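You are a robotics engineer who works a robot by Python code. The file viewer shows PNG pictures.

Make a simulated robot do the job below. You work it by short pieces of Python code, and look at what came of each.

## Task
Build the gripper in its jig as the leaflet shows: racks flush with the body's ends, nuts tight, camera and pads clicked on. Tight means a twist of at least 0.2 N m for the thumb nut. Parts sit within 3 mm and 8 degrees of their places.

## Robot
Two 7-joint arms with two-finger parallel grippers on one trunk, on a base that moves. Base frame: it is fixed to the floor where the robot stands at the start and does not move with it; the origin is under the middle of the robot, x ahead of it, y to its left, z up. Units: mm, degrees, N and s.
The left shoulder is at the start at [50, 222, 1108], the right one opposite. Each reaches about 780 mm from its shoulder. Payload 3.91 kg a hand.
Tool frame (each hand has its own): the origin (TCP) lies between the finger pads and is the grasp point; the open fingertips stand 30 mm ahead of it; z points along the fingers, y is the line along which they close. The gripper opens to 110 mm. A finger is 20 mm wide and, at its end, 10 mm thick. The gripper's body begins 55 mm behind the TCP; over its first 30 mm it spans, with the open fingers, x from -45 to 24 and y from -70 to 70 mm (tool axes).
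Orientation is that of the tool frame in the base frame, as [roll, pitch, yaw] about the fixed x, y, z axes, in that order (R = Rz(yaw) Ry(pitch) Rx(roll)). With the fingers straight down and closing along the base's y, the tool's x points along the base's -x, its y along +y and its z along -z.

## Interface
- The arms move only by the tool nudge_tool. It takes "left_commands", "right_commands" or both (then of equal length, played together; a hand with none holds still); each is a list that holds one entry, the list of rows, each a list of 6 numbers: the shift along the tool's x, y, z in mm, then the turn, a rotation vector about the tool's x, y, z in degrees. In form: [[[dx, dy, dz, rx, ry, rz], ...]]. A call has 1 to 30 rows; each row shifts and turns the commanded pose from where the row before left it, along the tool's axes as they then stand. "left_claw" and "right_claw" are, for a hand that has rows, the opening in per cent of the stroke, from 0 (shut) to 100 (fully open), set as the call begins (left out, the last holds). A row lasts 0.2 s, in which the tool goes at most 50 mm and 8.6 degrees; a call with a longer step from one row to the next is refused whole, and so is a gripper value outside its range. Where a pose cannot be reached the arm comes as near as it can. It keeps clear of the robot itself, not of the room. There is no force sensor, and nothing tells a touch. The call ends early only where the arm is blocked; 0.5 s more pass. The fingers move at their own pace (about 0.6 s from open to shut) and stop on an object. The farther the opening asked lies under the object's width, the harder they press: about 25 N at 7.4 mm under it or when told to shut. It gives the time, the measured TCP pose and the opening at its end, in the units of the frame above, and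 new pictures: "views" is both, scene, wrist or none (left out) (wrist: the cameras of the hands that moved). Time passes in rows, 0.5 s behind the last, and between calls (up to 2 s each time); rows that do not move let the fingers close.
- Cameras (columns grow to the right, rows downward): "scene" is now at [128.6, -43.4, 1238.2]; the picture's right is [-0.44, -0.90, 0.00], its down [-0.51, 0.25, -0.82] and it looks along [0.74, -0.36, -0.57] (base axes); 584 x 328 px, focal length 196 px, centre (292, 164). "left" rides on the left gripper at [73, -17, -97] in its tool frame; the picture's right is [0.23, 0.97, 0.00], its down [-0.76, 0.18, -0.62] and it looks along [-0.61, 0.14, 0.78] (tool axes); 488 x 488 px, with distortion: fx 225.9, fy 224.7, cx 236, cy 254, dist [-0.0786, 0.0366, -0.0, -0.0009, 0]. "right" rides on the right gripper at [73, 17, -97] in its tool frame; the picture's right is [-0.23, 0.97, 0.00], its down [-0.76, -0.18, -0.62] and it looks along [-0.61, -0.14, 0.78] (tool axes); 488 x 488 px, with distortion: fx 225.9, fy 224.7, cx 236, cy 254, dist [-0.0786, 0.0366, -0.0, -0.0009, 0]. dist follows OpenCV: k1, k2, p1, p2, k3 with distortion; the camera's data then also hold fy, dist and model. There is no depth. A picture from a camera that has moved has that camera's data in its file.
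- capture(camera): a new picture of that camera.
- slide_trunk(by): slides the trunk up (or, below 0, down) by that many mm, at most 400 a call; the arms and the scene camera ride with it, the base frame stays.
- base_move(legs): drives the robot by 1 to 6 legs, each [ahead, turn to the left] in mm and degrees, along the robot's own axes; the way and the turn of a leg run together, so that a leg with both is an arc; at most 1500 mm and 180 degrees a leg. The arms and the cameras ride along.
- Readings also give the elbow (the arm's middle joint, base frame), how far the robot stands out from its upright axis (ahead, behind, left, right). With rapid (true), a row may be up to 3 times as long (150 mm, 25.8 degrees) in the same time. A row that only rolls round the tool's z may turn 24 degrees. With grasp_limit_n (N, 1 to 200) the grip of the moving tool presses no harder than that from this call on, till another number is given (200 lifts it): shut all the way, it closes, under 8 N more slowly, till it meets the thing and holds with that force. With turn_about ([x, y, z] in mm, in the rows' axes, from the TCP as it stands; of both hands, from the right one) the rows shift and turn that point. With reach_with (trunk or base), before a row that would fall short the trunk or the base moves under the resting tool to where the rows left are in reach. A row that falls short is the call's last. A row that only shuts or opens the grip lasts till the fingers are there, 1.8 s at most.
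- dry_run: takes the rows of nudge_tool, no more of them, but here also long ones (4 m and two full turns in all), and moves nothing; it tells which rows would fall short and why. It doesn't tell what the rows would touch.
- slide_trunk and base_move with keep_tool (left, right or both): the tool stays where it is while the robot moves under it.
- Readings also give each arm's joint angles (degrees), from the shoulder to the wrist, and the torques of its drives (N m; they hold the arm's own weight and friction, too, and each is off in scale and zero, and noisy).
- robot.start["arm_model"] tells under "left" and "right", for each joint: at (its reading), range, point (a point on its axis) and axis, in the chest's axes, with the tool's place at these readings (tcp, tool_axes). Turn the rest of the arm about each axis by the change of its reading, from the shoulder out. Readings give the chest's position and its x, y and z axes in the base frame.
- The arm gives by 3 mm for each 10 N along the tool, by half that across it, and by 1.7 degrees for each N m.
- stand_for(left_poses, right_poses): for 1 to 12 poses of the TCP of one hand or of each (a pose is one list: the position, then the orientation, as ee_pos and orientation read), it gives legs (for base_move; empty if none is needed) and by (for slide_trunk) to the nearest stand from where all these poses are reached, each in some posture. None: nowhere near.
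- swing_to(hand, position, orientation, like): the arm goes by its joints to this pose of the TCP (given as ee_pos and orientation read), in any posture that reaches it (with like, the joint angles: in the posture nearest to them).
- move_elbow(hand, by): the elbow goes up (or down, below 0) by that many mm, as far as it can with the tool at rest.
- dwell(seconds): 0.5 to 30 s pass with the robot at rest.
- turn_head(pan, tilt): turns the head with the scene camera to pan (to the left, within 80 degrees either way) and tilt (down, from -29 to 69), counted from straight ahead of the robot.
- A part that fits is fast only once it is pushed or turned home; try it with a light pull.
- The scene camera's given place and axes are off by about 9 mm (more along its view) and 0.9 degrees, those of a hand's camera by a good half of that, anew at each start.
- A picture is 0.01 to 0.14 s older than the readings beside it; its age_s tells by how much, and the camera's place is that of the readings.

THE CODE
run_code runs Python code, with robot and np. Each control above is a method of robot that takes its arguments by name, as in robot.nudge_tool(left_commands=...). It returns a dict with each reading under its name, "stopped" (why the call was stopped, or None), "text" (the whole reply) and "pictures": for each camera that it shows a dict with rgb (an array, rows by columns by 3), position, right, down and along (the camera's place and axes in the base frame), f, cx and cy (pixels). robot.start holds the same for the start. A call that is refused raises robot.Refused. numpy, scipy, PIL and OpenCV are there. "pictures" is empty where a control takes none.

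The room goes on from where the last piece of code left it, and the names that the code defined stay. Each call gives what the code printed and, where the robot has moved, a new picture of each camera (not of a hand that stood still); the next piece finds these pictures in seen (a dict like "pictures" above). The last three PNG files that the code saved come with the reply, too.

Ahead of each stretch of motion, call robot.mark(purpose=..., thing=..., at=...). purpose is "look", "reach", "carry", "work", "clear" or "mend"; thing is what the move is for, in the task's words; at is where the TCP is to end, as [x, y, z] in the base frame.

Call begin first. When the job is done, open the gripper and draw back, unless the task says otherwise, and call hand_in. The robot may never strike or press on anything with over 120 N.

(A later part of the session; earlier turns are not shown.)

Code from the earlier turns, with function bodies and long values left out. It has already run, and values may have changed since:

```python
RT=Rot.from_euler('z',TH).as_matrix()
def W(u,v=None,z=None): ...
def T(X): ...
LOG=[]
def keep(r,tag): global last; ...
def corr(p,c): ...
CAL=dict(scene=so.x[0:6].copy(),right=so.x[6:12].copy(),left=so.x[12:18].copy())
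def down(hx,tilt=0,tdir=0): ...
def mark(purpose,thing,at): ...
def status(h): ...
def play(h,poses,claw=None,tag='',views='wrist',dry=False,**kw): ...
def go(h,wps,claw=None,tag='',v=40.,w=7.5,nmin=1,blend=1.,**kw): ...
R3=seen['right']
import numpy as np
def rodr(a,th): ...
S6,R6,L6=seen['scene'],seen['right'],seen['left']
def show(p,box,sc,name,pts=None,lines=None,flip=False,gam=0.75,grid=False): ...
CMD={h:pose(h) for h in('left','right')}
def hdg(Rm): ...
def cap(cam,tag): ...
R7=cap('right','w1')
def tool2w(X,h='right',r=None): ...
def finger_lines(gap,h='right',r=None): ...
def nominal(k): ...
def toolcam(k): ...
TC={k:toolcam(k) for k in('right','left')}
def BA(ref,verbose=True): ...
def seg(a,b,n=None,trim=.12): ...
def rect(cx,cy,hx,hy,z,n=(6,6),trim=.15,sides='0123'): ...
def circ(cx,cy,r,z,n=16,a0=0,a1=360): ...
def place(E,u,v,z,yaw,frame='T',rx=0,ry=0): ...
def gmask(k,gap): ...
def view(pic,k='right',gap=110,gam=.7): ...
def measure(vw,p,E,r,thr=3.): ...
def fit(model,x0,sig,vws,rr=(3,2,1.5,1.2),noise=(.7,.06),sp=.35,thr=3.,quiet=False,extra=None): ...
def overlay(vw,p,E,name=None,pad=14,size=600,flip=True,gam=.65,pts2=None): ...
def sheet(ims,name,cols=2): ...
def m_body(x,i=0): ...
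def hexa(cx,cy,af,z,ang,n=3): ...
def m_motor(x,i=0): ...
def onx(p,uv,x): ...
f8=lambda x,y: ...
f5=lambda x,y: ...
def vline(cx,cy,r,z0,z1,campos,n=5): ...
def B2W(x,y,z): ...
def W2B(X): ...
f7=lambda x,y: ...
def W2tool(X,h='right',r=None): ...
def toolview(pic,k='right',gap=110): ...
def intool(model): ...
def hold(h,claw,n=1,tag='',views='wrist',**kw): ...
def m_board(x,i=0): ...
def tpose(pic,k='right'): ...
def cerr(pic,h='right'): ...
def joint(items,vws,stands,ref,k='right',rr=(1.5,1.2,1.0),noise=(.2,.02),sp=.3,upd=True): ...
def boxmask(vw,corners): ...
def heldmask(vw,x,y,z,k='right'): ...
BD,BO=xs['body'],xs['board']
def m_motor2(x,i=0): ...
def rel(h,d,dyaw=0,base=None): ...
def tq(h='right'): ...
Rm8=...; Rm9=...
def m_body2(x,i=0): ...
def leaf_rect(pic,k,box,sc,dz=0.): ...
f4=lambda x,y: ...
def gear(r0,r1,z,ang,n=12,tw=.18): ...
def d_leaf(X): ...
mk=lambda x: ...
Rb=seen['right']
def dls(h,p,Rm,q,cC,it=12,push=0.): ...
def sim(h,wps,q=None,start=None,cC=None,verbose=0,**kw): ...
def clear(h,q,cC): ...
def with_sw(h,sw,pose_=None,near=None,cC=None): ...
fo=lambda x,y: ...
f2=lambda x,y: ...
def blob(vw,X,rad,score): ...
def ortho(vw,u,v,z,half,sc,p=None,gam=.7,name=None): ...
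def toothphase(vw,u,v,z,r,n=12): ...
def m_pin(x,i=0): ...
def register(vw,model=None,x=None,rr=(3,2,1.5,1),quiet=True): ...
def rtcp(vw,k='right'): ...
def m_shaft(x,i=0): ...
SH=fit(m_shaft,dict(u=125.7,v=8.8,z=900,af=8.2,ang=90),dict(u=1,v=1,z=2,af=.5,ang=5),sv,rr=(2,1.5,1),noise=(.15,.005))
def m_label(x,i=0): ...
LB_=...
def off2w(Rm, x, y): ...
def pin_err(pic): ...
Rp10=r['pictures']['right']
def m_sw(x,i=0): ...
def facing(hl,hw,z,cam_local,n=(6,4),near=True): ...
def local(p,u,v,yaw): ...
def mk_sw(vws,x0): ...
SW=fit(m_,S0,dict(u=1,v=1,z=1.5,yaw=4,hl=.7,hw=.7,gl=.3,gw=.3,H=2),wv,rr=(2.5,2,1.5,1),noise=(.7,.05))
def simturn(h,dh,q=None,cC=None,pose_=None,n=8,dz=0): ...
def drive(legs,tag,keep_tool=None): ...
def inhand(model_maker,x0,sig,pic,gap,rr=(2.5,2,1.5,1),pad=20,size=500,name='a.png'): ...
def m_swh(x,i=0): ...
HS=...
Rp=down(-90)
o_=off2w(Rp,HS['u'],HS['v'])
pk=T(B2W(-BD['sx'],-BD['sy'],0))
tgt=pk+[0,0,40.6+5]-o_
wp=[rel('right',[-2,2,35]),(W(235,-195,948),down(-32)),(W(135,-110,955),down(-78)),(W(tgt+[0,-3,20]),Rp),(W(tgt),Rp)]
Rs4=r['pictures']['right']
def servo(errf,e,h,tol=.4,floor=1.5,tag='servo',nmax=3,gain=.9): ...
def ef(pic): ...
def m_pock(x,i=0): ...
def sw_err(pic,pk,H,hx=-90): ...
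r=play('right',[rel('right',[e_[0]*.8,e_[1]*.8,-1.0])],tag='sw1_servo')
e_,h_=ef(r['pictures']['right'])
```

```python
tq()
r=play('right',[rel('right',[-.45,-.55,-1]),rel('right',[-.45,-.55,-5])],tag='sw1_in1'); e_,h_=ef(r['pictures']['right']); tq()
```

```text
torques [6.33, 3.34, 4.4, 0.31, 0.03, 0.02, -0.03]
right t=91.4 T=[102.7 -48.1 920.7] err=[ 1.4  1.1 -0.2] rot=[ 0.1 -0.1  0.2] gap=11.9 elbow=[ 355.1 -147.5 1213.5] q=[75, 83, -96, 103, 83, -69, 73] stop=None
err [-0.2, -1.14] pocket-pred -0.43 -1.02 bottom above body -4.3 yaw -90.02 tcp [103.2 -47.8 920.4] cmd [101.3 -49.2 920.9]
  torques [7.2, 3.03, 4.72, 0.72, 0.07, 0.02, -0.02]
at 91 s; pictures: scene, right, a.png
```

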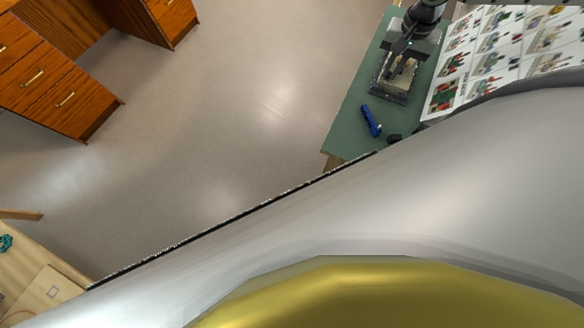

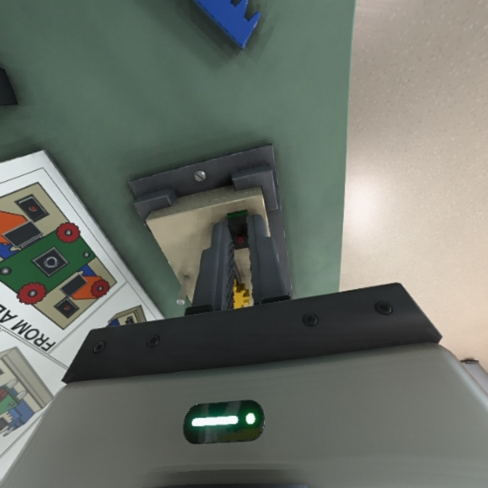

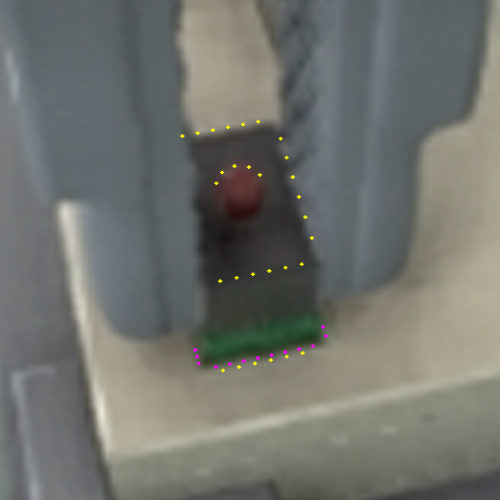

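```python
r=play('right',[rel('right',[.2,.4,-5.3])],tag='sw1_in2',views='none')
mark('clear','switch',rel('right',[0,0,45])[0])
r=hold('right',20/1.1,tag='sw1_rel'); Rs5=r['pictures']['right']
def dn(hx,tilt=0):
    """tilt>0: fingers lean away from the camera side (camera low); tilt<0: camera over the part"""
    return down(hx,tilt,hx+180)
Rg=dn(-101,9)
wp=[rel('right',[0,0,45]),(W(140,50,985),dn(-95,6)),(W(185,145,945),Rg),(W(190,160,920),Rg)]
sim('right',wp)
mark('reach','switch',W(190,160,890))
r=go('right',wp,claw=None,tag='sw2_pre',v=35,blend=.8); Rs6=r['pictures']['right']
vs=view(Rs6,gap=20); S0=dict(SW,u=190,v=161,yaw=79); m_=mk_sw([vs],S0); x_=fit(m_,S0,dict(u=2,v=2,z=.6,yaw=3),[vs],rr=(4,3,2,1),noise=None)
sheet([show(Rs5,(190,170,290,270),5,None,flip=True),overlay(vs,vs['p'],m_(x_),None,pad=25,size=500)],'a.png')
```

```text
right t=92.0 T=[103.  -49.8 917. ] err=[ 1.5 -1.   1.4] rot=[0.1 0.  0.2] gap=11.9 elbow=[ 353.  -148.6 1214.8] q=[74, 82, -97, 103, 83, -69, 73] stop=None
right t=92.6 T=[102.7 -49.1 915.3] err=[ 1.1 -0.3 -0.3] rot=[0.1 0.  0.2] gap=19.8 elbow=[ 355.9 -147.4 1215.2] q=[74, 82, -97, 103, 82, -68, 73] stop=None
 sim: arm 51 hand 18 err 0.0 jm 38 elbow_u 364 sw 74 q [72, 69, -93, 46, 93, -65, 40]
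right t=95.0 T=[191.7 159.  919.1] err=[ 1.7 -1.  -0.9] rot=[-0.2  0.  -0.3] gap=20.1 elbow=[ 292.9 -122.7 1200.2] q=[75, 70, -97, 46, 95, -64, 40] stop=None
u=191.97(0.14) v=161.07(0.32) z=866.70(0.51) yaw=81.94(0.78)
  n/med [(27, 0.15)]
at 95 s; pictures: scene, right, a.png
```

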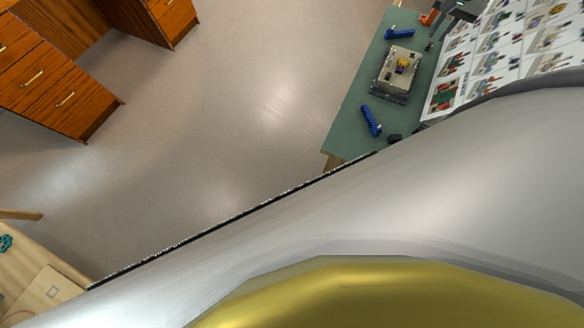

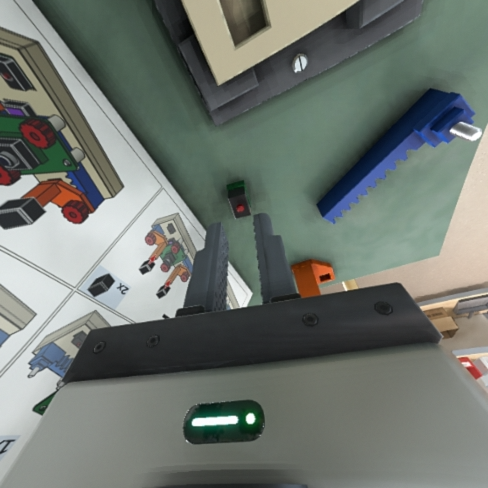

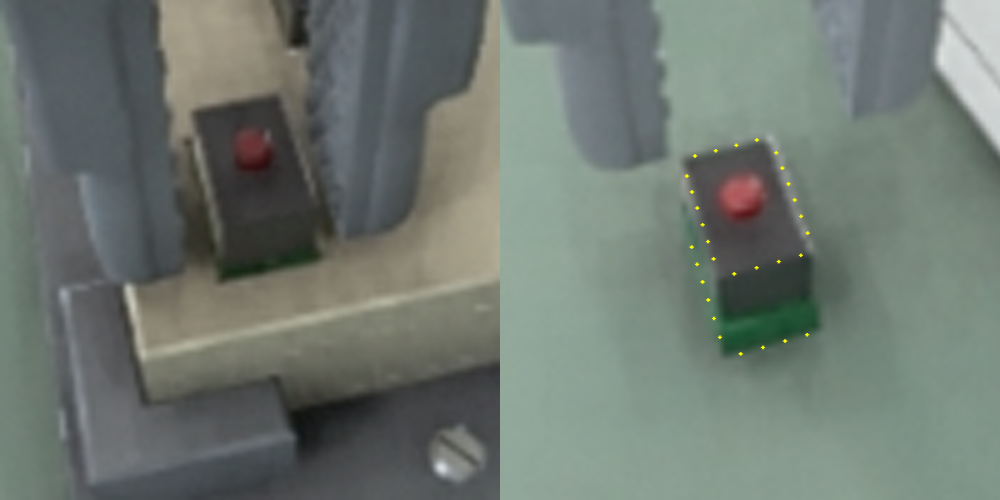

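```python
v_=register(heldmask(view(Rs5,gap=20),(-12,11.5),(-7.5,7.5),(21,35))); v_['m']=gmask('right',22)
fit(lambda x,i=0:place(np.vstack([rect(0,0,x['hl'],x['hw'],0,(6,6)),circ(0,0,2.54,2.5,5,90,270)]),x['u'],x['v'],x['z'],x['yaw']),dict(SW,u=103.4,v=-47.7,z=893.5,yaw=-90),dict(u=1,v=.2,z=2),[v_],rr=(3,2,1),noise=None)
def intool(model,tilt=0):
    M=(RT.T@dn(0,tilt))
    def f(x,i=0):
        E=model(x,i); return np.c_[T(E[:,:3])@M,E[:,3:]@RT@M]
    return f
def inhand(model_maker,x0,sig,pic,gap,rr=(2.5,2,1.5,1),pad=20,size=500,name='a.png',tilt=0,mg=None):
    tv=toolview(pic,gap=mg or gap); m=intool(model_maker,tilt); x=fit(m,x0,sig,[tv],rr=rr,noise=None); inhand.img=overlay(tv,tv['p'],m(x),name,pad=pad,size=size); return x
def hoff(hx,H): # in-hand offset in table axes for camera heading hx
    return rodr(np.array([0,0,1.]),np.radians(hx))@np.array([H['u'],H['v'],H['z']])
def m_swh(x,i=0):
    E=np.vstack([rect(0,0,x['hl'],x['hw'],0,(6,6),.15,'012'),rect(0,0,x['gl'],x['gw'],-x['H'],(6,6),.15,'0'),circ(0,0,x['br'],x['bh'],5,90,270)])
    return place(E,x['u'],x['v'],x['z'],x['yaw'])
hx=x_['yaw']-180; Rg=dn(hx,9); want=dict(u=-4,v=0,z=-23)
tp=T(tpose(Rs6)[0]); d=np.array([x_['u'],x_['v'],x_['z']])-hoff(hx,want)-tp; print(d)
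p1=rel('right',d)[0]; p0=rel('right',[d[0],d[1],d[2]*.5])[0]
r=play('right',[(p0,Rg),(p1,Rg)],claw=24/1.1,tag='sw2_at'); Rs7=r['pictures']['right']
H_=inhand(m_swh,dict(HS,**want,yaw=0),dict(u=1.5,v=1.5,z=.6,yaw=2),Rs7,24,tilt=9)
if abs(H_['u']+4)<2.5 and abs(H_['v'])<2.5:
    r=hold('right',0,tag='sw2_grip',grasp_limit_n=20); Rs8=r['pictures']['right']; im0=inhand.img
    HS2=inhand(m_swh,dict(H_,v=.3,yaw=0),dict(u=1.,v=.5,z=.4),Rs8,last['right_finger_gap'],tilt=9); sheet([im0,inhand.img],'a.png')
```

```text
u=103.12(0.10) v=-47.49(0.19) z=895.01(0.30)
  n/med [(29, 0.3)] 
[ -1.3  -2.1 -29.2]
right t=95.8 T=[190.1 158.  889.3] err=[ 1.3  0.1 -1.5] rot=[-0.1 -0.2 -0.3] gap=24.0 elbow=[ 284.5 -123.9 1180.7] q=[70, 67, -96, 44, 97, -60, 36] stop=None
u=-4.61(0.35) v=-0.57(0.12) z=-22.94(0.41) yaw=-1.06(0.84)
  n/med [(29, 0.09)] 
right t=96.6 T=[190.5 156.7 891.1] err=[ 1.8 -1.2  0.3] rot=[-0.1 -0.1 -0.3] gap=12.0 elbow=[ 284.5 -123.9 1180.7] q=[70, 67, -96, 43, 97, -60, 36] stop=None
u=-3.99(0.28) v=0.54(0.18) z=-22.96(0.33)
  n/med [(19, 0.16)]
at 97 s; pictures: scene, right, a.png
```

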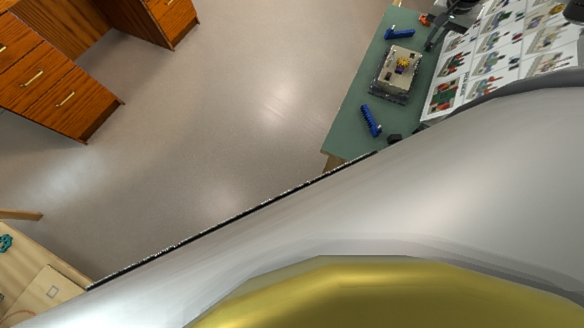

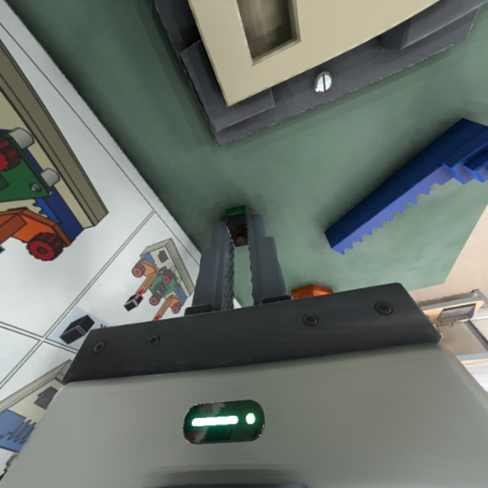

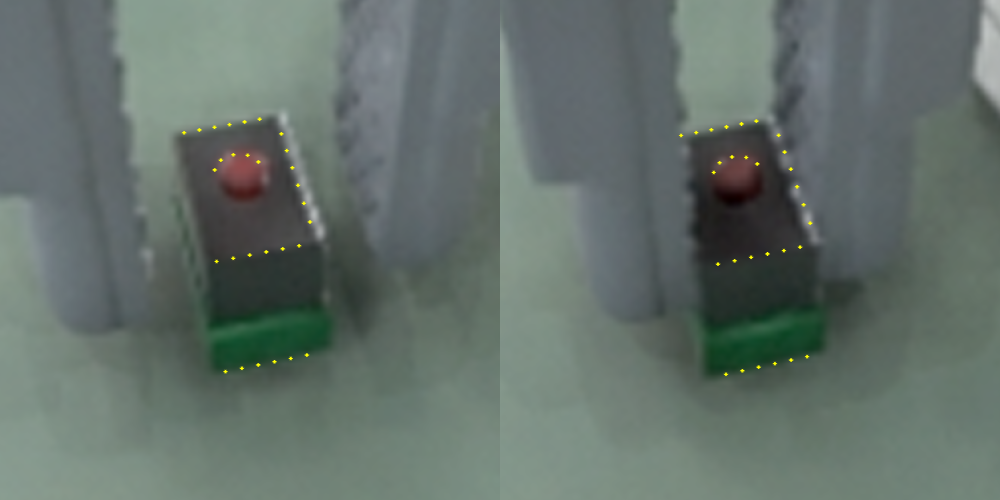

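```python
v_=view(Rs8,gap=12); pk=T(B2W(BD['sx'],BD['sy'],0))
def m_pd(x,i=0): return place(np.vstack([rect(0,0,BD['sw'],BD['sl'],0,(6,8),.12,'012'),rect(0,0,BD['sw'],BD['sl'],-x['d'],(6,8),.25,'10')]),x['u'],x['v'],x['z'],0)
x_=fit(m_pd,dict(u=pk[0],v=pk[1],z=pk[2],d=7),dict(u=1.5,v=1.5,z=1,d=2),[v_],rr=(3,2,1),noise=None); imd=overlay(v_,v_['p'],m_pd(x_),None,size=500,pad=6)
Rp=dn(-90,9); tgt=pk+[0,0,18+4.5]-hoff(-90,HS2)
wp=[rel('right',[-2,-2,40]),(W(tgt+[8,25,22]),dn(-93,9)),(W(tgt+[0,0,12]),Rp),(W(tgt),Rp)]
sim('right',wp)
mark('carry','switch',W(tgt-[0,0,12]))
r=go('right',wp,tag='sw2_hover',v=25,blend=.7); Rs9=r['pictures']['right']
def sw_err(pic,pk,H,hx=-90):
    gap=last['right_finger_gap']
    vh=register(heldmask(view(pic,gap=gap),(-14,14),(-7.5,7.5),(19,43.5))); tp_,Rt_=rtcp(vh); tp=T(tp_)
    p_=fit(m_pock,dict(u=pk[0],v=pk[1]-.3,z=pk[2],yaw=BD['yaw']),dict(u=.3,v=.8),[dict(vh,m=vh['m']*0)],rr=(1.2,.9),noise=None,quiet=True)
    vh2=dict(vh,m=gmask('right',gap+2.5)); o=tp+hoff(hdg(Rt_),H)
    x=fit(m_swh,dict(H,u=o[0],v=o[1],z=o[2],yaw=hdg(Rt_)),dict(u=.3,v=.5,z=.3),[vh2],rr=(1.5,1),noise=None,quiet=True)
    e=np.array([p_['u']-x['u'],p_['v']-x['v']]); print('err',e.round(2).tolist(),'pocket-pred',round(p_['u']-pk[0],2),round(p_['v']-pk[1],2),'bottom above body',round(x['z']-x['H']-BD['z'],2),'yaw',round(hdg(Rt_),2),'tcp',tp,'cmd',T(CMD['right'][0]))
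    sw_err.img=overlay(vh,vh['p'],m_swh(x),'a.png',pad=20,size=500,pts2=m_pock(p_)); return e,x
def ef(pic):
    e,x=sw_err(pic,pk,HS2); return e,x['z']-x['H']-BD['z']
e_,h_=ef(Rs9); sheet([imd,sw_err.img],'a.png')
```

```text
u=147.69(0.06) v=65.30(0.07) z=884.18(0.47) d=8.19(0.84)
  n/med [(17, 0.11)] 
 sim: arm 49 hand 10 err 0.0 jm 48 elbow_u 354 sw 76 q [78, 83, -98, 85, 82, -65, 57]
right t=98.6 T=[149.8  61.7 927.7] err=[ 2.3  0.9 -1.7] rot=[-0.1 -0.4 -0.2] gap=12.0 elbow=[ 352.2 -145.9 1214.7] q=[75, 83, -95, 85, 82, -65, 57] stop=None
err [-2.0, -0.38] pocket-pred -0.29 -0.56 bottom above body 3.41 yaw -90.14 tcp [149.   60.7 928.4] cmd [147.4  60.8 929.4]
at 99 s; pictures: scene, right, a.png
```

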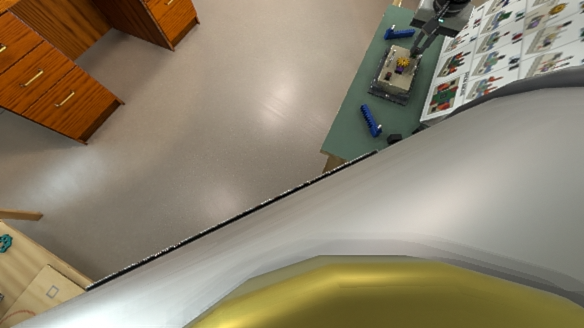

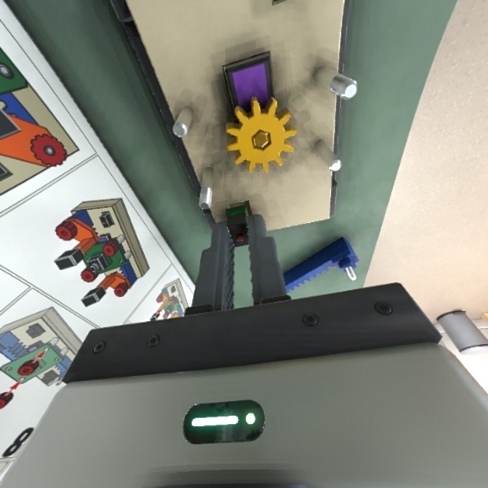

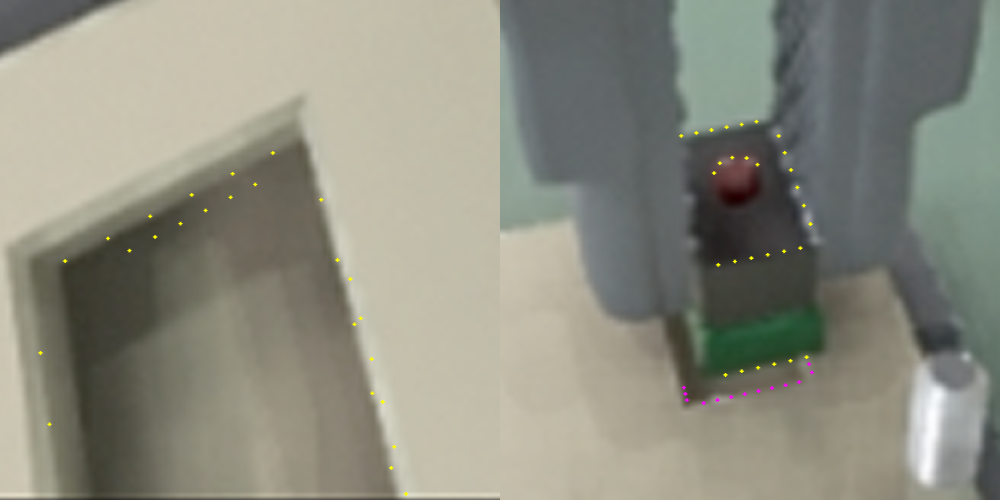

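```python
r=play('right',[rel('right',[e_[0],e_[1],-1.8])],tag='sw2_servo'); e_,h_=ef(r['pictures']['right'])
if np.abs(e_).max()<1.0:
    r=play('right',[rel('right',[e_[0]*.7,e_[1]*.7,-h_*.5]),rel('right',[e_[0]*.7,e_[1]*.7,-h_-3.8])],tag='sw2_in1'); e_,h_=ef(r['pictures']['right']); tq()
```

```text
right t=99.3 T=[147.4  58.6 926.3] err=[ 2.  -1.8 -1.3] rot=[-0.  -0.2 -0. ] gap=12.0 elbow=[ 350.5 -146.  1213.8] q=[74, 82, -95, 85, 82, -65, 57] stop=None
err [0.91, 1.3] pocket-pred -0.36 0.63 bottom above body 1.83 yaw -90.04 tcp [145.7  60.6 926.6] cmd [145.4  60.4 927.6]
at 99 s; pictures: scene, right, a.png
```

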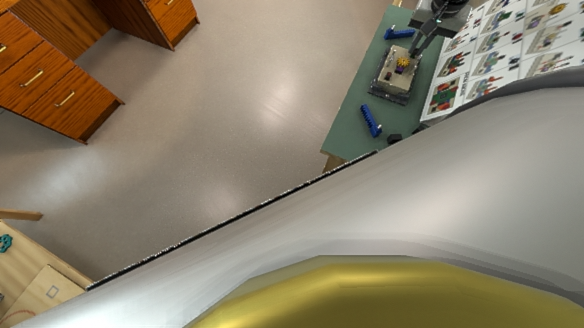

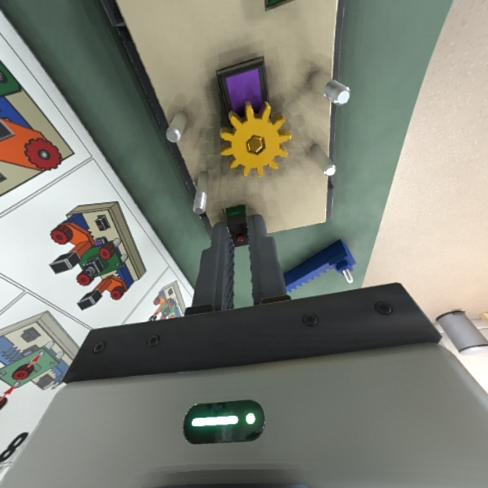

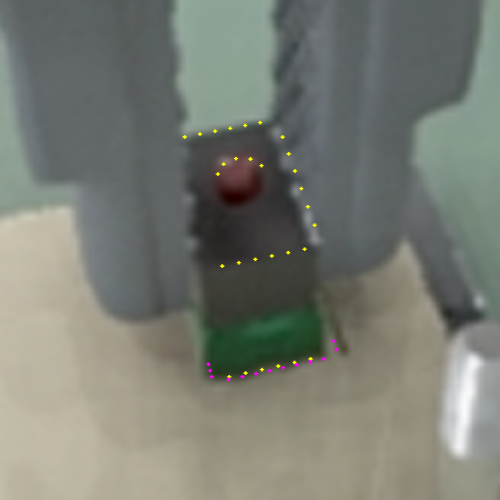

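```python
r=keep(robot.dwell(seconds=1.0),'dwell'); status('right'); pic=cap('right','sw2_dwell'); e_,h_=ef(pic)
for e in LOG[-3:]: print(e['tag'],T(e['r']['chest position']),e['r']['right_joint angles'],e['p']['age_s'],T(tpose(e['p'])[0]))
```

```text
right t=100.3 T=[147.7  58.7 926.6] err=[ 2.3 -1.7 -1. ] rot=[-0.1 -0.3 -0.2] gap=12.0 elbow=[ 352.3 -146.7 1211.7] q=[74, 82, -95, 85, 82, -65, 57] stop=None
err [0.89, 0.96] pocket-pred -0.44 0.56 bottom above body 2.07 yaw -90.08 tcp [146.1  60.7 926.9] cmd [145.4  60.4 927.6]
sw2_hover [ 113.9 -614.4 1231.3] [74.7, 82.6, -94.9, 84.6, 81.8, -65.1, 56.8] 0.041 [148.5  60.9 927.3]
sw2_servo [ 113.9 -614.4 1231.3] [74.5, 82.2, -94.9, 84.6, 81.6, -64.9, 57.2] 0.022 [145.   61.  925.6]
sw2_dwell [ 113.9 -614.5 1231.3] [74.5, 82.2, -94.9, 84.6, 81.6, -64.9, 57.2] 0.018 [145.3  61.1 925.9]
at 100 s; pictures: scene, a.png
```

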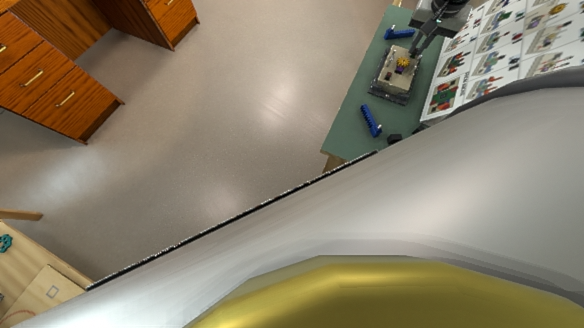

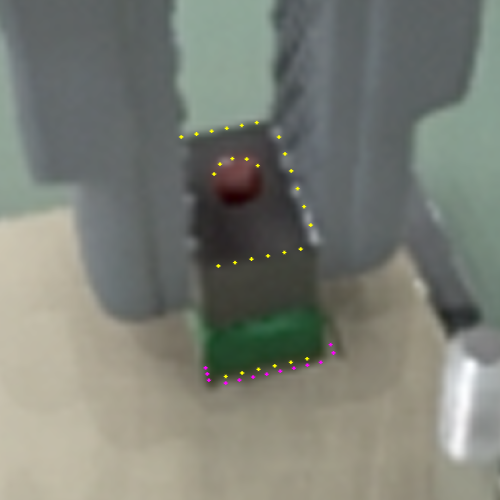

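```python
r=play('right',[rel('right',[.45,.35,-.3]),rel('right',[.85,.65,-.8]),rel('right',[.85,.65,-3]),rel('right',[.85,.65,-5.8])],tag='sw2_in1'); e_,h_=ef(r['pictures']['right']); tq()
```

```text
right t=101.3 T=[146.7  60.9 920.2] err=[ 0.4 -0.2 -1.6] rot=[-0.1 -0.2 -0. ] gap=12.0 elbow=[ 351.1 -144.9 1212.1] q=[74, 82, -95, 84, 82, -64, 57] stop=None
err [-0.21, -1.08] pocket-pred -0.53 -0.3 bottom above body -3.7 yaw -90.16 tcp [147.1  61.7 921.2] cmd [146.3  61.  921.8]
  torques [6.88, 4.81, 4.52, -0.07, -0.12, 0.05, 0.01]
at 101 s; pictures: scene, right, a.png
```

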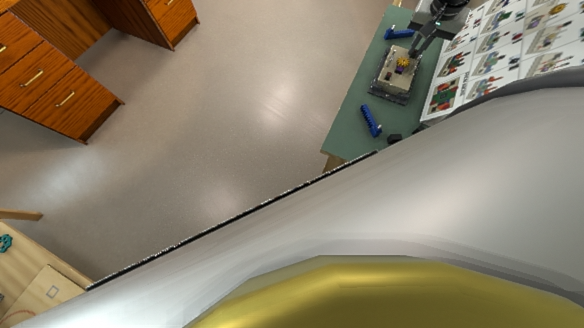

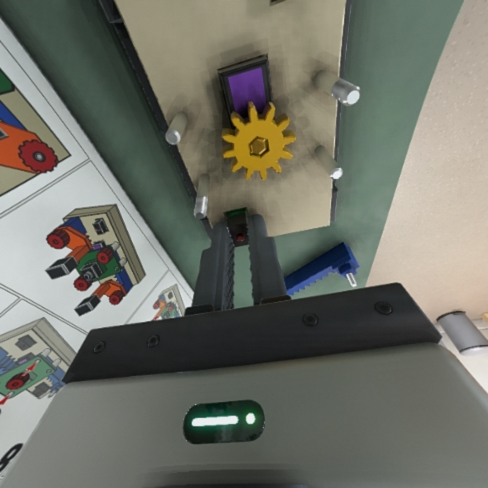

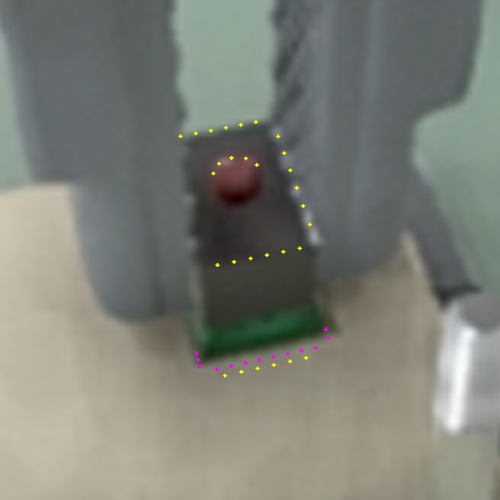

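```python
r=play('right',[rel('right',[0,0,-4.2])],tag='sw2_in2',views='none')
mark('clear','switch',rel('right',[0,0,45])[0])
r=hold('right',20/1.1,tag='sw2_rel'); Rs10=r['pictures']['right']
r=go('right',[rel('right',[0,-2,30]),(rel('right',[-15,-40,62])[0],dn(-88,0))],tag='sw2_up',v=28); Rs11=r['pictures']['right']
def getpic(tag,n=-1): return [e['p'] for e in LOG if e['tag']==tag and e['cam']=='right'][n]
stv=[register(heldmask(view(p_,gap=g),(-14,14),(-8,8),(19,44))) for p_,g in [(Rs9,12),(getpic('sw2_in1'),12)]]+[register(view(p_,gap=g)) for p_,g in [(Rs11,20),(Rb,27),(Rm9,27),(Rp10,40),(Rm8,27)]]
print([v['d'].round(1).tolist() for v in stv])
STUD={'FR':(-33.4,-17,35),'BL':(33.4,17,35),'BR':(33.4,-17,26),'FL':(-33.4,17,26)}
ims=[]
for n,s_ in STUD.items():
    for i in (0,2,3,6):
        E=place(np.vstack([circ(s_[0],s_[1],2.8,s_[2],10),circ(s_[0],s_[1],2.8,0,6)]),BD['u'],BD['v'],BD['z'],BD['yaw']); ims.append(overlay(stv[i],stv[i]['p'],E,size=300,pad=5,gam=.9))
sheet(ims,'a.png',4)
```

```text
right t=101.9 T=[148.1  62.3 917.2] err=[ 1.8  1.3 -0.4] rot=[-0.  -0.4 -0.3] gap=12.0 elbow=[ 349.5 -144.8 1210.5] q=[73, 82, -95, 84, 82, -63, 57] stop=None
right t=102.4 T=[148.6  60.4 917.8] err=[ 2.3 -0.6  0.2] rot=[-0.1 -0.4 -0.3] gap=19.8 elbow=[ 349.5 -144.8 1210.5] q=[73, 82, -95, 84, 82, -63, 57] stop=None
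right t=103.6 T=[133.3  19.2 978.2] err=[ 2.  -1.9 -1.4] rot=[ 0.2 -0.1 -0.1] gap=20.2 elbow=[ 361.3 -146.2 1222.7] q=[78, 85, -89, 91, 89, -79, 56] stop=None
[[-0.6, 0.2, -1.1, 0.0], [-0.6, 0.1, -0.1, 0.0], [-0.7, 0.3, -0.3, -0.2], [-0.7, -0.2, -0.0, 0.2], [-0.7, -0.0, -0.7, -0.0], [-0.3, 0.4, -1.1, -0.0], [-0.8, -0.3, 0.4, -0.0]]
at 104 s; pictures: scene, right, a.png
```

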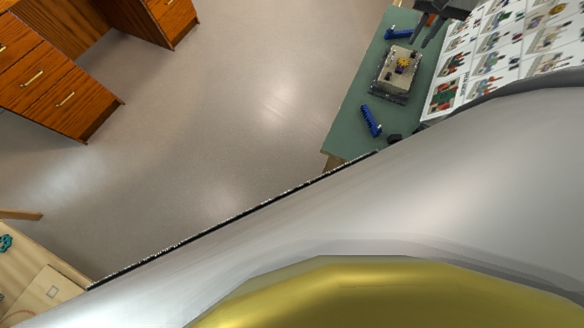

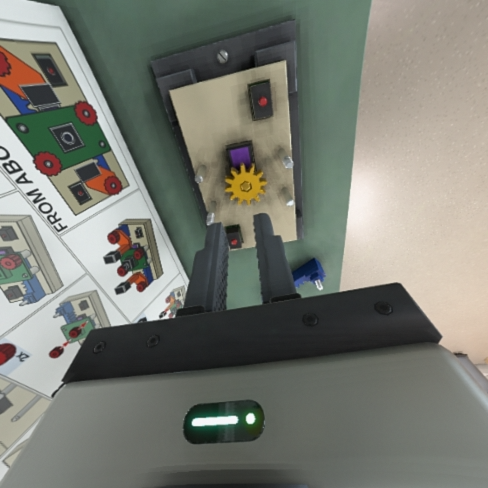

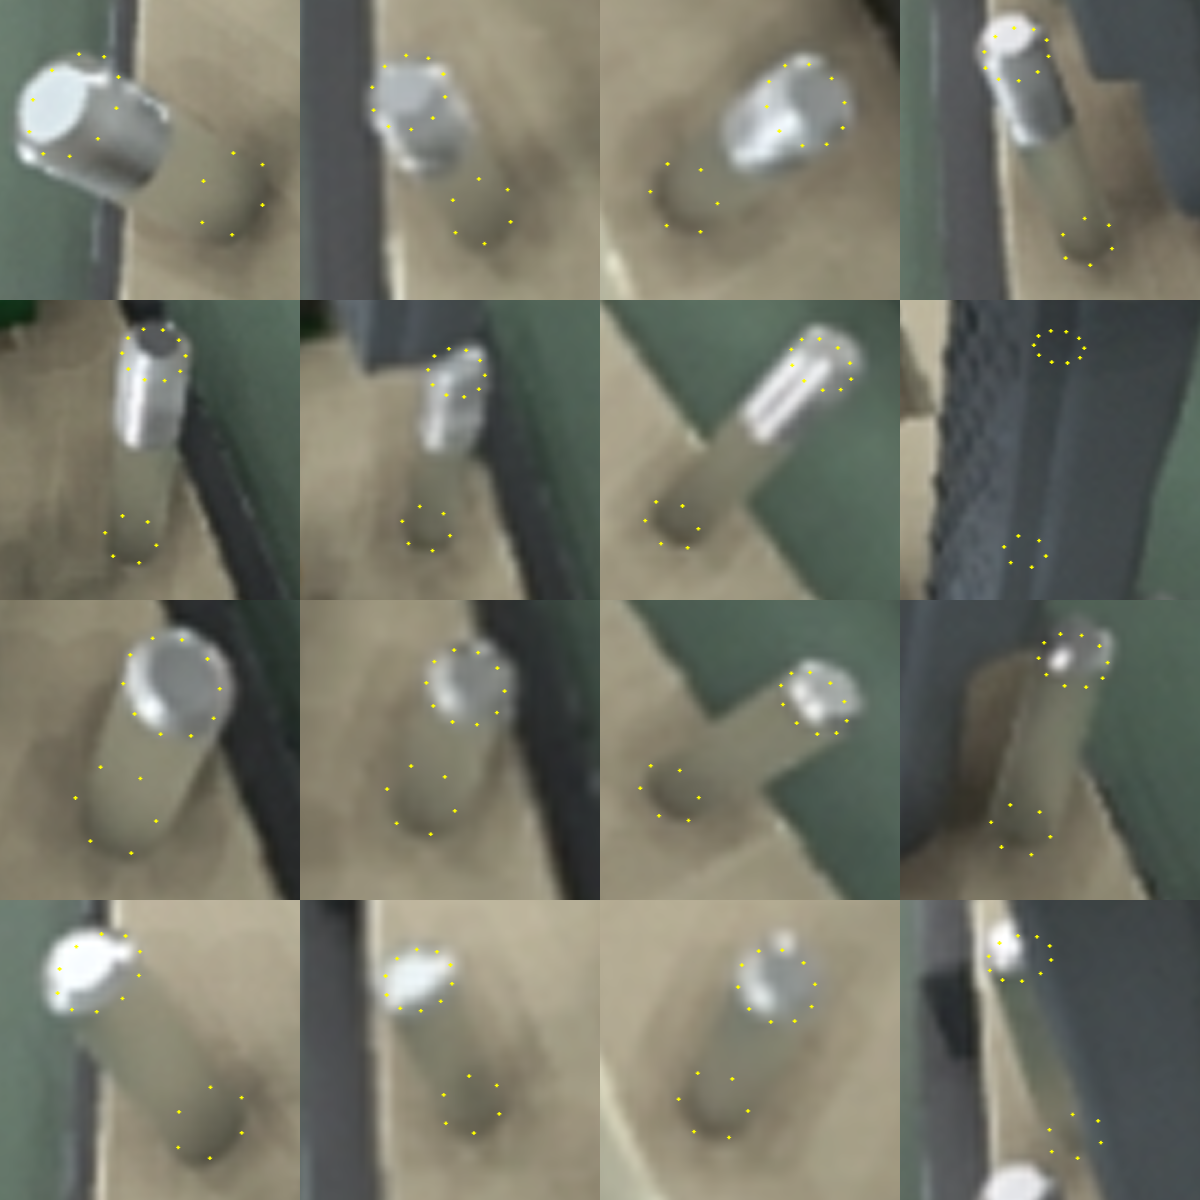

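```python
for k_ in ('u',): BD[k_]-=.55; SH[k_]-=.55; LB_[k_]-=.55
BD['z']-=.3; SH['z']-=.3; LB_['z']-=.3
STUD={'FR':(-33.4,-17,36.5),'BL':(33.4,17,36.5),'BR':(33.4,-17,27.5),'FL':(-33.4,17,27.5)}
def m_tube(x,i=0): return place(np.vstack([circ(0,0,x['ro'],0,16),circ(0,0,x['ri'],0,12)]),x['u'],x['v'],x['z'],0)
SP=fit(m_tube,dict(u=176.2,v=-268,z=868,ro=6,ri=3.3),dict(u=1,v=1,z=1,ro=.5,ri=.5),[view(R7),view(R6),view(R3)],rr=(2,1.5,1),noise=(.6,.05))
TL=-30
def grasp_tcp(hx,tilt,P,zt=23.):
    """TCP (table axes) that puts the tool point (0,0,zt) at P"""
    return np.array(P,float)-(dn(hx,tilt)[:,2]@RT)*zt
hx=-78; g=grasp_tcp(hx,TL,[SP['u'],SP['v'],SP['z']-4.5]); Rg=dn(hx,TL); print(g)
wp=[(W(140,-120,975),dn(-84,-12)),(W(165,-225,945),dn(hx,-27)),(W(g+[0,0,28]),Rg),(W(g),Rg)]
q=sim('right',wp,verbose=5)
s_=T(B2W(*STUD['BR'])); g2=grasp_tcp(-90,TL,s_+[0,0,15+5])
back=[(W(g+[-3,8,50]),Rg),(W(g2+[0,-90,25]),dn(-86,TL)),(W(g2+[0,0,15]),dn(-90,TL)),(W(g2-[0,0,32]),dn(-90,TL))]
q=sim('right',back,q=q,start=wp[-1],verbose=6)
```

```text
u=175.91(0.38) v=-267.83(0.41) z=867.44(0.68) ro=6.67(0.08) ri=2.56(0.10)
  n/med [(14, 0.55), (28, 0.1), (27, 0.06)] ('dcam', [[0.3, -0.2, -0.1], [0.1, -0.2, 0.1], [-0.3, 0.4, 0.2]])
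[ 173.5 -256.6  882.9]
   [132, 11, 979] [78, 85, -89, 92, 89, -80, 56] sw 83 el [362, -150, 1223] cl 57 98 e 0.0
   [138, -85, 976] [77, 92, -91, 110, 94, -81, 63] sw 82 el [392, -170, 1230] cl 58 91 e 0.0
   [154, -178, 958] [73, 95, -95, 122, 99, -79, 65] sw 77 el [406, -181, 1233] cl 56 86 e 0.0
   [172, -251, 909] [66, 93, -103, 126, 98, -69, 65] sw 69 el [397, -174, 1226] cl 42 69 e 0.0
   [174, -257, 883] [63, 90, -106, 123, 96, -64, 65] sw 65 el [386, -166, 1218] cl 35 63 e 0.0
 sim: arm 35 hand 63 err 0.0 jm 34 elbow_u 407 sw 65 q [63, 90, -106, 123, 96, -64, 65]
   [173, -255, 893] [64, 91, -105, 124, 97, -66, 65] sw 67 el [390, -169, 1221] cl 37 65 e 0.0
   [165, -173, 953] [72, 94, -96, 114, 108, -82, 58] sw 75 el [399, -175, 1230] cl 47 75 e 0.0
   [159, -58, 973] [76, 84, -93, 85, 112, -94, 47] sw 78 el [359, -149, 1219] cl 51 73 e 0.0
   [159, 4, 919] [71, 71, -95, 58, 115, -92, 34] sw 72 el [302, -127, 1193] cl 54 47 e 0.0
 sim: arm 37 hand 47 err 0.0 jm 19 elbow_u 404 sw 72 q [71, 71, -95, 58, 115, -92, 34]
at 104 s; pictures: none, as the robot has not moved
```

```python
mark('reach','spacer',W(g))
r=go('right',wp[:3],claw=26/1.1,tag='sp1_pre',v=35,blend=.8); pic=r['pictures']['right']
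def tube_fit(pic,x0,gap,zs=.5,rr=(4,3,2,1),sig=None):
    v_=view(pic,gap=gap); x=fit(m_tube,x0,sig or dict(u=2,v=2,z=zs,ro=.3,ri=.5),[v_],rr=rr,noise=None); tube_fit.img=overlay(v_,v_['p'],m_tube(x),'a.png',pad=22,size=500); return x
x_=tube_fit(pic,dict(SP,ro=6.5,ri=3.1),26)
```

```text
right t=106.0 T=[ 173.3 -256.3  910.7] err=[-0.2  0.3 -0.2] rot=[-0.1 -0.3 -0.1] gap=25.8 elbow=[ 400.  -177.3 1224.4] q=[61, 93, -99, 127, 98, -69, 66] stop=None
u=175.38(0.10) v=-268.55(0.10) z=867.43(0.50) ro=6.51(0.08) ri=2.26(0.10)
  n/med [(27, 0.24)]
at 106 s; pictures: scene, right, a.png
```

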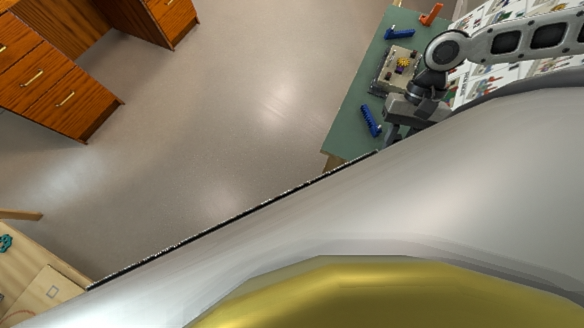

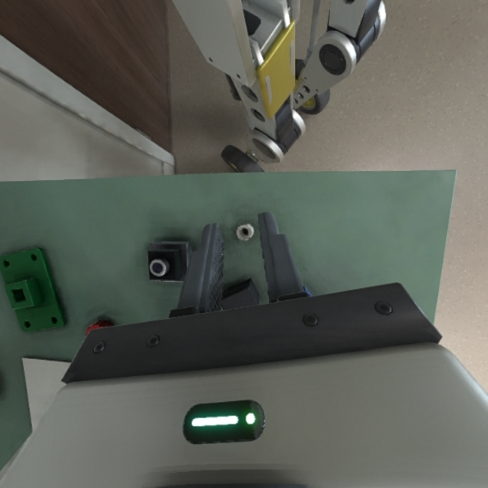

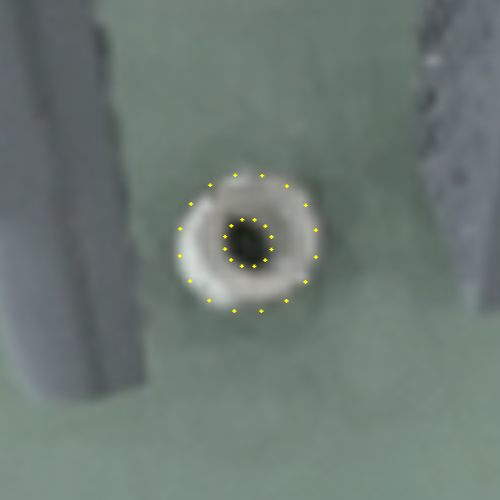

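```python
def mk_tube(cpos,x0,bore='lens'):
    """cpos: camera place in the model's frame"""
    a=np.degrees(np.arctan2(cpos[1]-x0['v'],cpos[0]-x0['u']))
    def m(x,i=0):
        E=[circ(0,0,x['ro'],0,10,a+95,a+265),circ(0,0,x['ro'],-x['H'],10,a-85,a+85),circ(0,0,x['ri'],0,5,a-55,a+55)]
        if bore=='lens': E.append(circ(0,0,x['ri'],-x['H'],5,a+125,a+235))
        elif bore=='top': E.append(circ(0,0,x['ri'],0,6,a+80,a+280))
        return place(np.vstack(E),x['u'],x['v'],x['z'],0)
    return m
def tube_fit(pic,x0,gap,zs=.3,rr=(3,2,1.5,1),sig=None,vw=None,bore='lens'):
    v_=vw or view(pic,gap=gap); m=mk_tube(T(v_['p']['position']),x0,bore); x=fit(m,x0,sig or dict(u=2,v=2,z=zs,ro=.2,ri=.3),[v_],rr=rr,noise=None); tube_fit.img=overlay(v_,v_['p'],m(x),'a.png',pad=22,size=400); return x
def camloc(tilt):
    return (RT.T@dn(0,tilt))@corr(TC['right'],CAL['right'])['position']
SP=tube_fit(pic,dict(x_,H=19,ro=6.3,ri=3.2),26); im0=tube_fit.img
def goto_grasp(pic,hx,tilt,P,zt,claw,tag):
    d=grasp_tcp(hx,tilt,P,zt)-T(tpose(pic)[0]); print('d',d); Rg=dn(hx,tilt)
    r=play('right',[(rel('right',[d[0],d[1],d[2]*.5])[0],Rg),(rel('right',[d[0],d[1],d[2]*.85])[0],Rg),(rel('right',d)[0],Rg)],claw=claw/1.1,tag=tag); return r['pictures']['right']
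def want(tilt,zt,up): 
    w=(dn(0,tilt)[:,2]@RT)*zt; return dict(u=w[0],v=0,z=w[2]+up)
pic=goto_grasp(pic,hx,TL,[SP['u'],SP['v'],SP['z']-4.5],23,26,'sp1_at')
H0=dict(SP,**want(TL,23,4.5)); mh=mk_tube(camloc(TL),H0)
H_=inhand(mh,H0,dict(u=1.5,v=1.5,z=.5),pic,26,tilt=TL,size=400); im1=inhand.img; print(H0)
if abs(H_['u']-H0['u'])<3 and abs(H_['v'])<3:
    r=hold('right',0,tag='sp1_grip',grasp_limit_n=15); pic=r['pictures']['right']
    HSP=inhand(mh,dict(H_,v=.3),dict(u=1,v=1,z=.3),pic,last['right_finger_gap'],tilt=TL,size=400); sheet([im0,im1,inhand.img],'a.png',3)
```

```text
u=175.94(0.08) v=-267.98(0.09) z=867.41(0.30) ro=6.14(0.06) ri=3.00(0.09)
  n/med [(30, 0.1)] 
d [ -0.5  -0.8 -26.6]
right t=106.9 T=[ 172.2 -255.9  882.9] err=[-0.9  1.4 -1.4] rot=[-0.1 -0.3 -0.1] gap=25.8 elbow=[ 385.9 -165.1 1218.2] q=[59, 90, -101, 124, 96, -65, 65] stop=None
u=11.97(0.08) v=-0.02(0.09) z=-15.53(0.47)
  n/med [(28, 0.21)] 
{'u': np.float64(11.499999999999998), 'v': 0, 'z': np.float64(-15.41858428704209), 'ro': np.float64(6.138605415051001), 'ri': np.float64(3.002404649861492), 'H': np.float64(19.0)}
right t=107.9 T=[ 172.2 -256.   883. ] err=[-0.9  1.3 -1.3] rot=[-0.  -0.3 -0.1] gap=11.8 elbow=[ 385.9 -165.1 1218.2] q=[59, 90, -101, 124, 96, -65, 65] stop=None
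u=12.14(0.11) v=0.23(0.10) z=-15.52(0.30)
  n/med [(15, 0.12)]
at 108 s; pictures: scene, right, a.png
```

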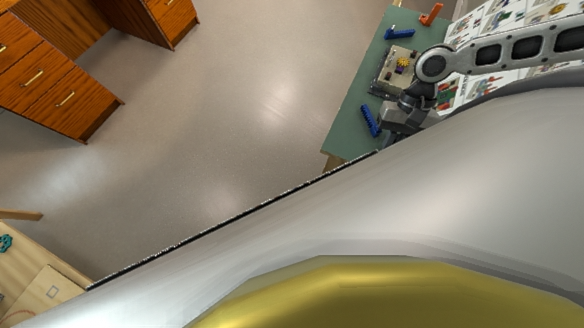

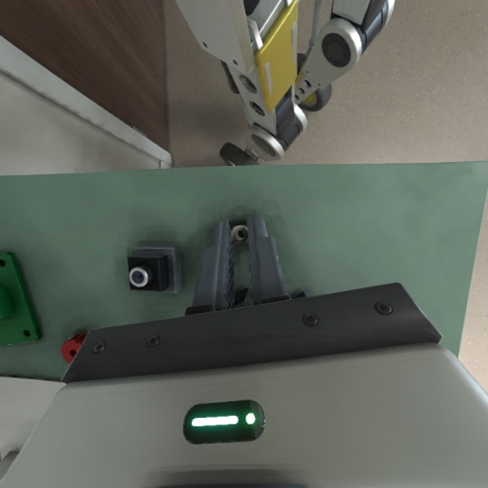

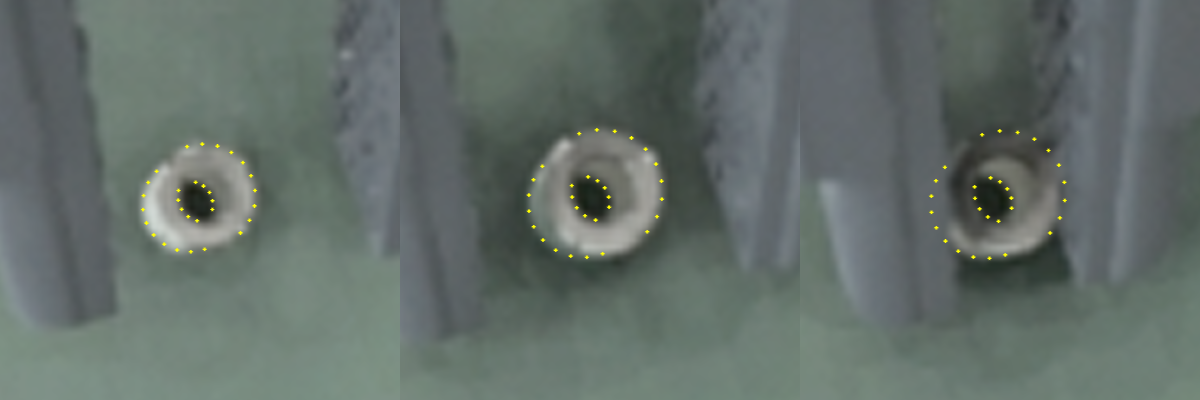

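```python
BIAS=np.array([1.3,0,-.3])
def tube_target(stud,hx,H,gapz):
    return T(B2W(*STUD[stud]))+[0,0,H['H']+gapz]-hoff(hx,H)
hx=-45; Rp=dn(hx,TL); tgt=tube_target('BR',hx,HSP,4.5)-BIAS
wp=[rel('right',[-3,8,55]),(W(tgt+[5,-90,18]),dn(-58,TL)),(W(tgt+[0,-5,14]),Rp),(W(tgt),Rp)]
sim('right',wp)
mark('carry','spacer',W(tgt-[0,0,32]))
r=go('right',wp,tag='sp1_hover',v=32,blend=.7); pic=r['pictures']['right']
def m_body3(x,i=0):
    """body outline, label, switch tops"""
    E=np.vstack([rect(0,0,x['hw'],x['hl'],0,(12,22),.06),rect(0,-20.05,7.23,8.24,9.4,(6,6))]+[rect(a*21.7,a*56.3,6.28,9.74,11.1,(4,5)) for a in(-1,1)]+[hexa(0,0,8.4,18,90,2)])
    return place(E,x['u'],x['v'],x['z'],x['yaw'])
def tube_err(pic,stud,H,tilt,box=((-14,14),(-8,8),(14,42)),size=700,model=m_body3):
    gap=last['right_finger_gap']; vh=register(heldmask(view(pic,gap=gap),*box),model,quiet=False); tp_,Rt_=rtcp(vh); tp=T(tp_); hx=hdg(Rt_)
    Rl=RT.T@Rt_@(RT.T@dn(0,tilt)).T   # levelled hand frame in table axes
    bot=tp+Rl@[H['u'],H['v'],H['z']-H['H']]; s_=T(B2W(*STUD[stud])); e=(s_-bot)[:2]; h=bot[2]-s_[2]
    print('err',e.round(2).tolist(),'h',round(h,2),'tcp-cmd',tp-T(CMD['right'][0]),'lean',np.degrees(Rl[:2,2]).round(2).tolist())
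    tube_err.vh=vh; tube_err.bias=tp-T(CMD['right'][0])
    top=tp+Rl@[H['u'],H['v'],H['z']]
    E=place(np.vstack([circ(0,0,H['ro'],0,14),circ(0,0,H['ri'],0,8)]),*top,0); E2=np.vstack([place(circ(0,0,2.9,0,10),*T(B2W(*STUD[n])),0) for n in STUD])
    a=overlay(vh,vh['p'],E,None,pad=14,size=450,pts2=E2); b=overlay(vh,vh['p'],E,None,pad=100,size=450,pts2=np.vstack([E2,model(BD)])); sheet([a,b],'a.png')
    return e,h
e_,h_=tube_err(pic,'BR',HSP,TL)
```

```text
sim: arm 38 hand 65 err 0.0 jm 10 elbow_u 402 sw 81 q [73, 68, -89, 68, 93, -104, 6]
right t=110.6 T=[149.7   2.3 948.8] err=[ 1.   1.9 -1.7] rot=[ 0.1 -0.3 -0.1] gap=11.7 elbow=[ 285.6 -120.8 1202.4] q=[78, 68, -96, 68, 95, -102, 6] stop=None
u=125.64(0.13) v=9.19(0.10) z=883.73(0.36) yaw=-0.13(0.11)
  n/med [(49, 0.26)] 
err [0.32, -1.61] h 3.42 tcp-cmd [ 0.8  1.6 -1.4] lean [-0.31, -0.1]
at 111 s; pictures: scene, right, a.png
```

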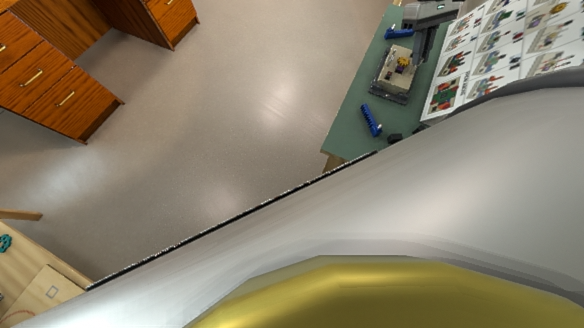

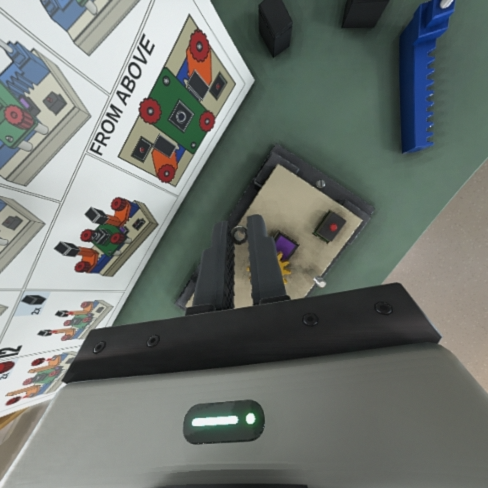

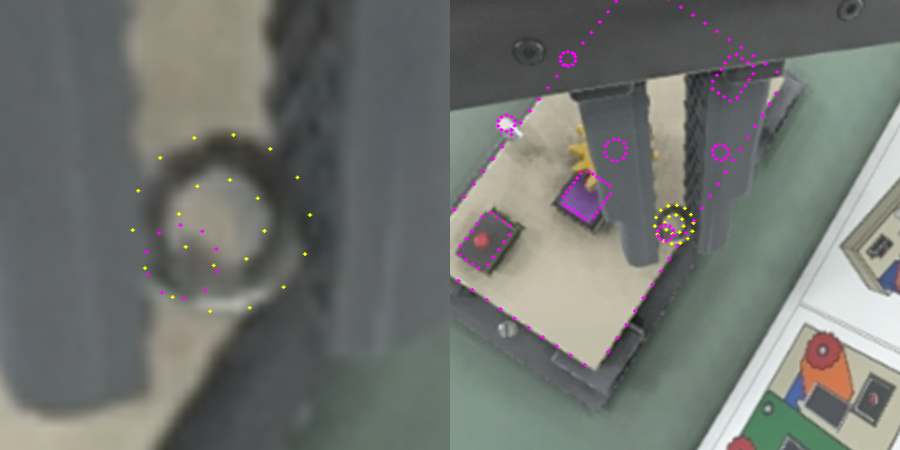

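```python
def enter(e,h,depth,tag,g=.85):
    e=np.array(e)*g; h0=max(h-1.2,0)
    ps=[rel('right',[e[0]*.55,e[1]*.55,-h0*.4]),rel('right',[e[0],e[1],-h0*.8]),rel('right',[e[0],e[1],-h0-1.2-depth*.25]),rel('right',[e[0],e[1],-h-depth])]
    return play('right',ps,tag=tag)['pictures']['right']
pic=enter(e_,h_,4,'sp1_in1'); e_,h_=tube_err(pic,'BR',HSP,TL); tq()
```

```text
right t=111.7 T=[150.4  -0.7 942.2] err=[ 1.5  0.2 -0.8] rot=[-0.1 -0.6 -0.3] gap=11.7 elbow=[ 279.7 -119.  1198.4] q=[77, 68, -96, 68, 95, -102, 6] stop=None
u=124.87(0.14) v=9.49(0.10) z=882.85(0.35) yaw=-0.14(0.11)
  n/med [(47, 0.21)] 
err [-0.0, 0.43] h -3.33 tcp-cmd [ 0.8  1.1 -0.8] lean [-0.49, 0.16]
  torques [9.93, 2.23, 4.2, 0.28, 0.2, -0.03, 0.0]
at 112 s; pictures: scene, right, a.png
```

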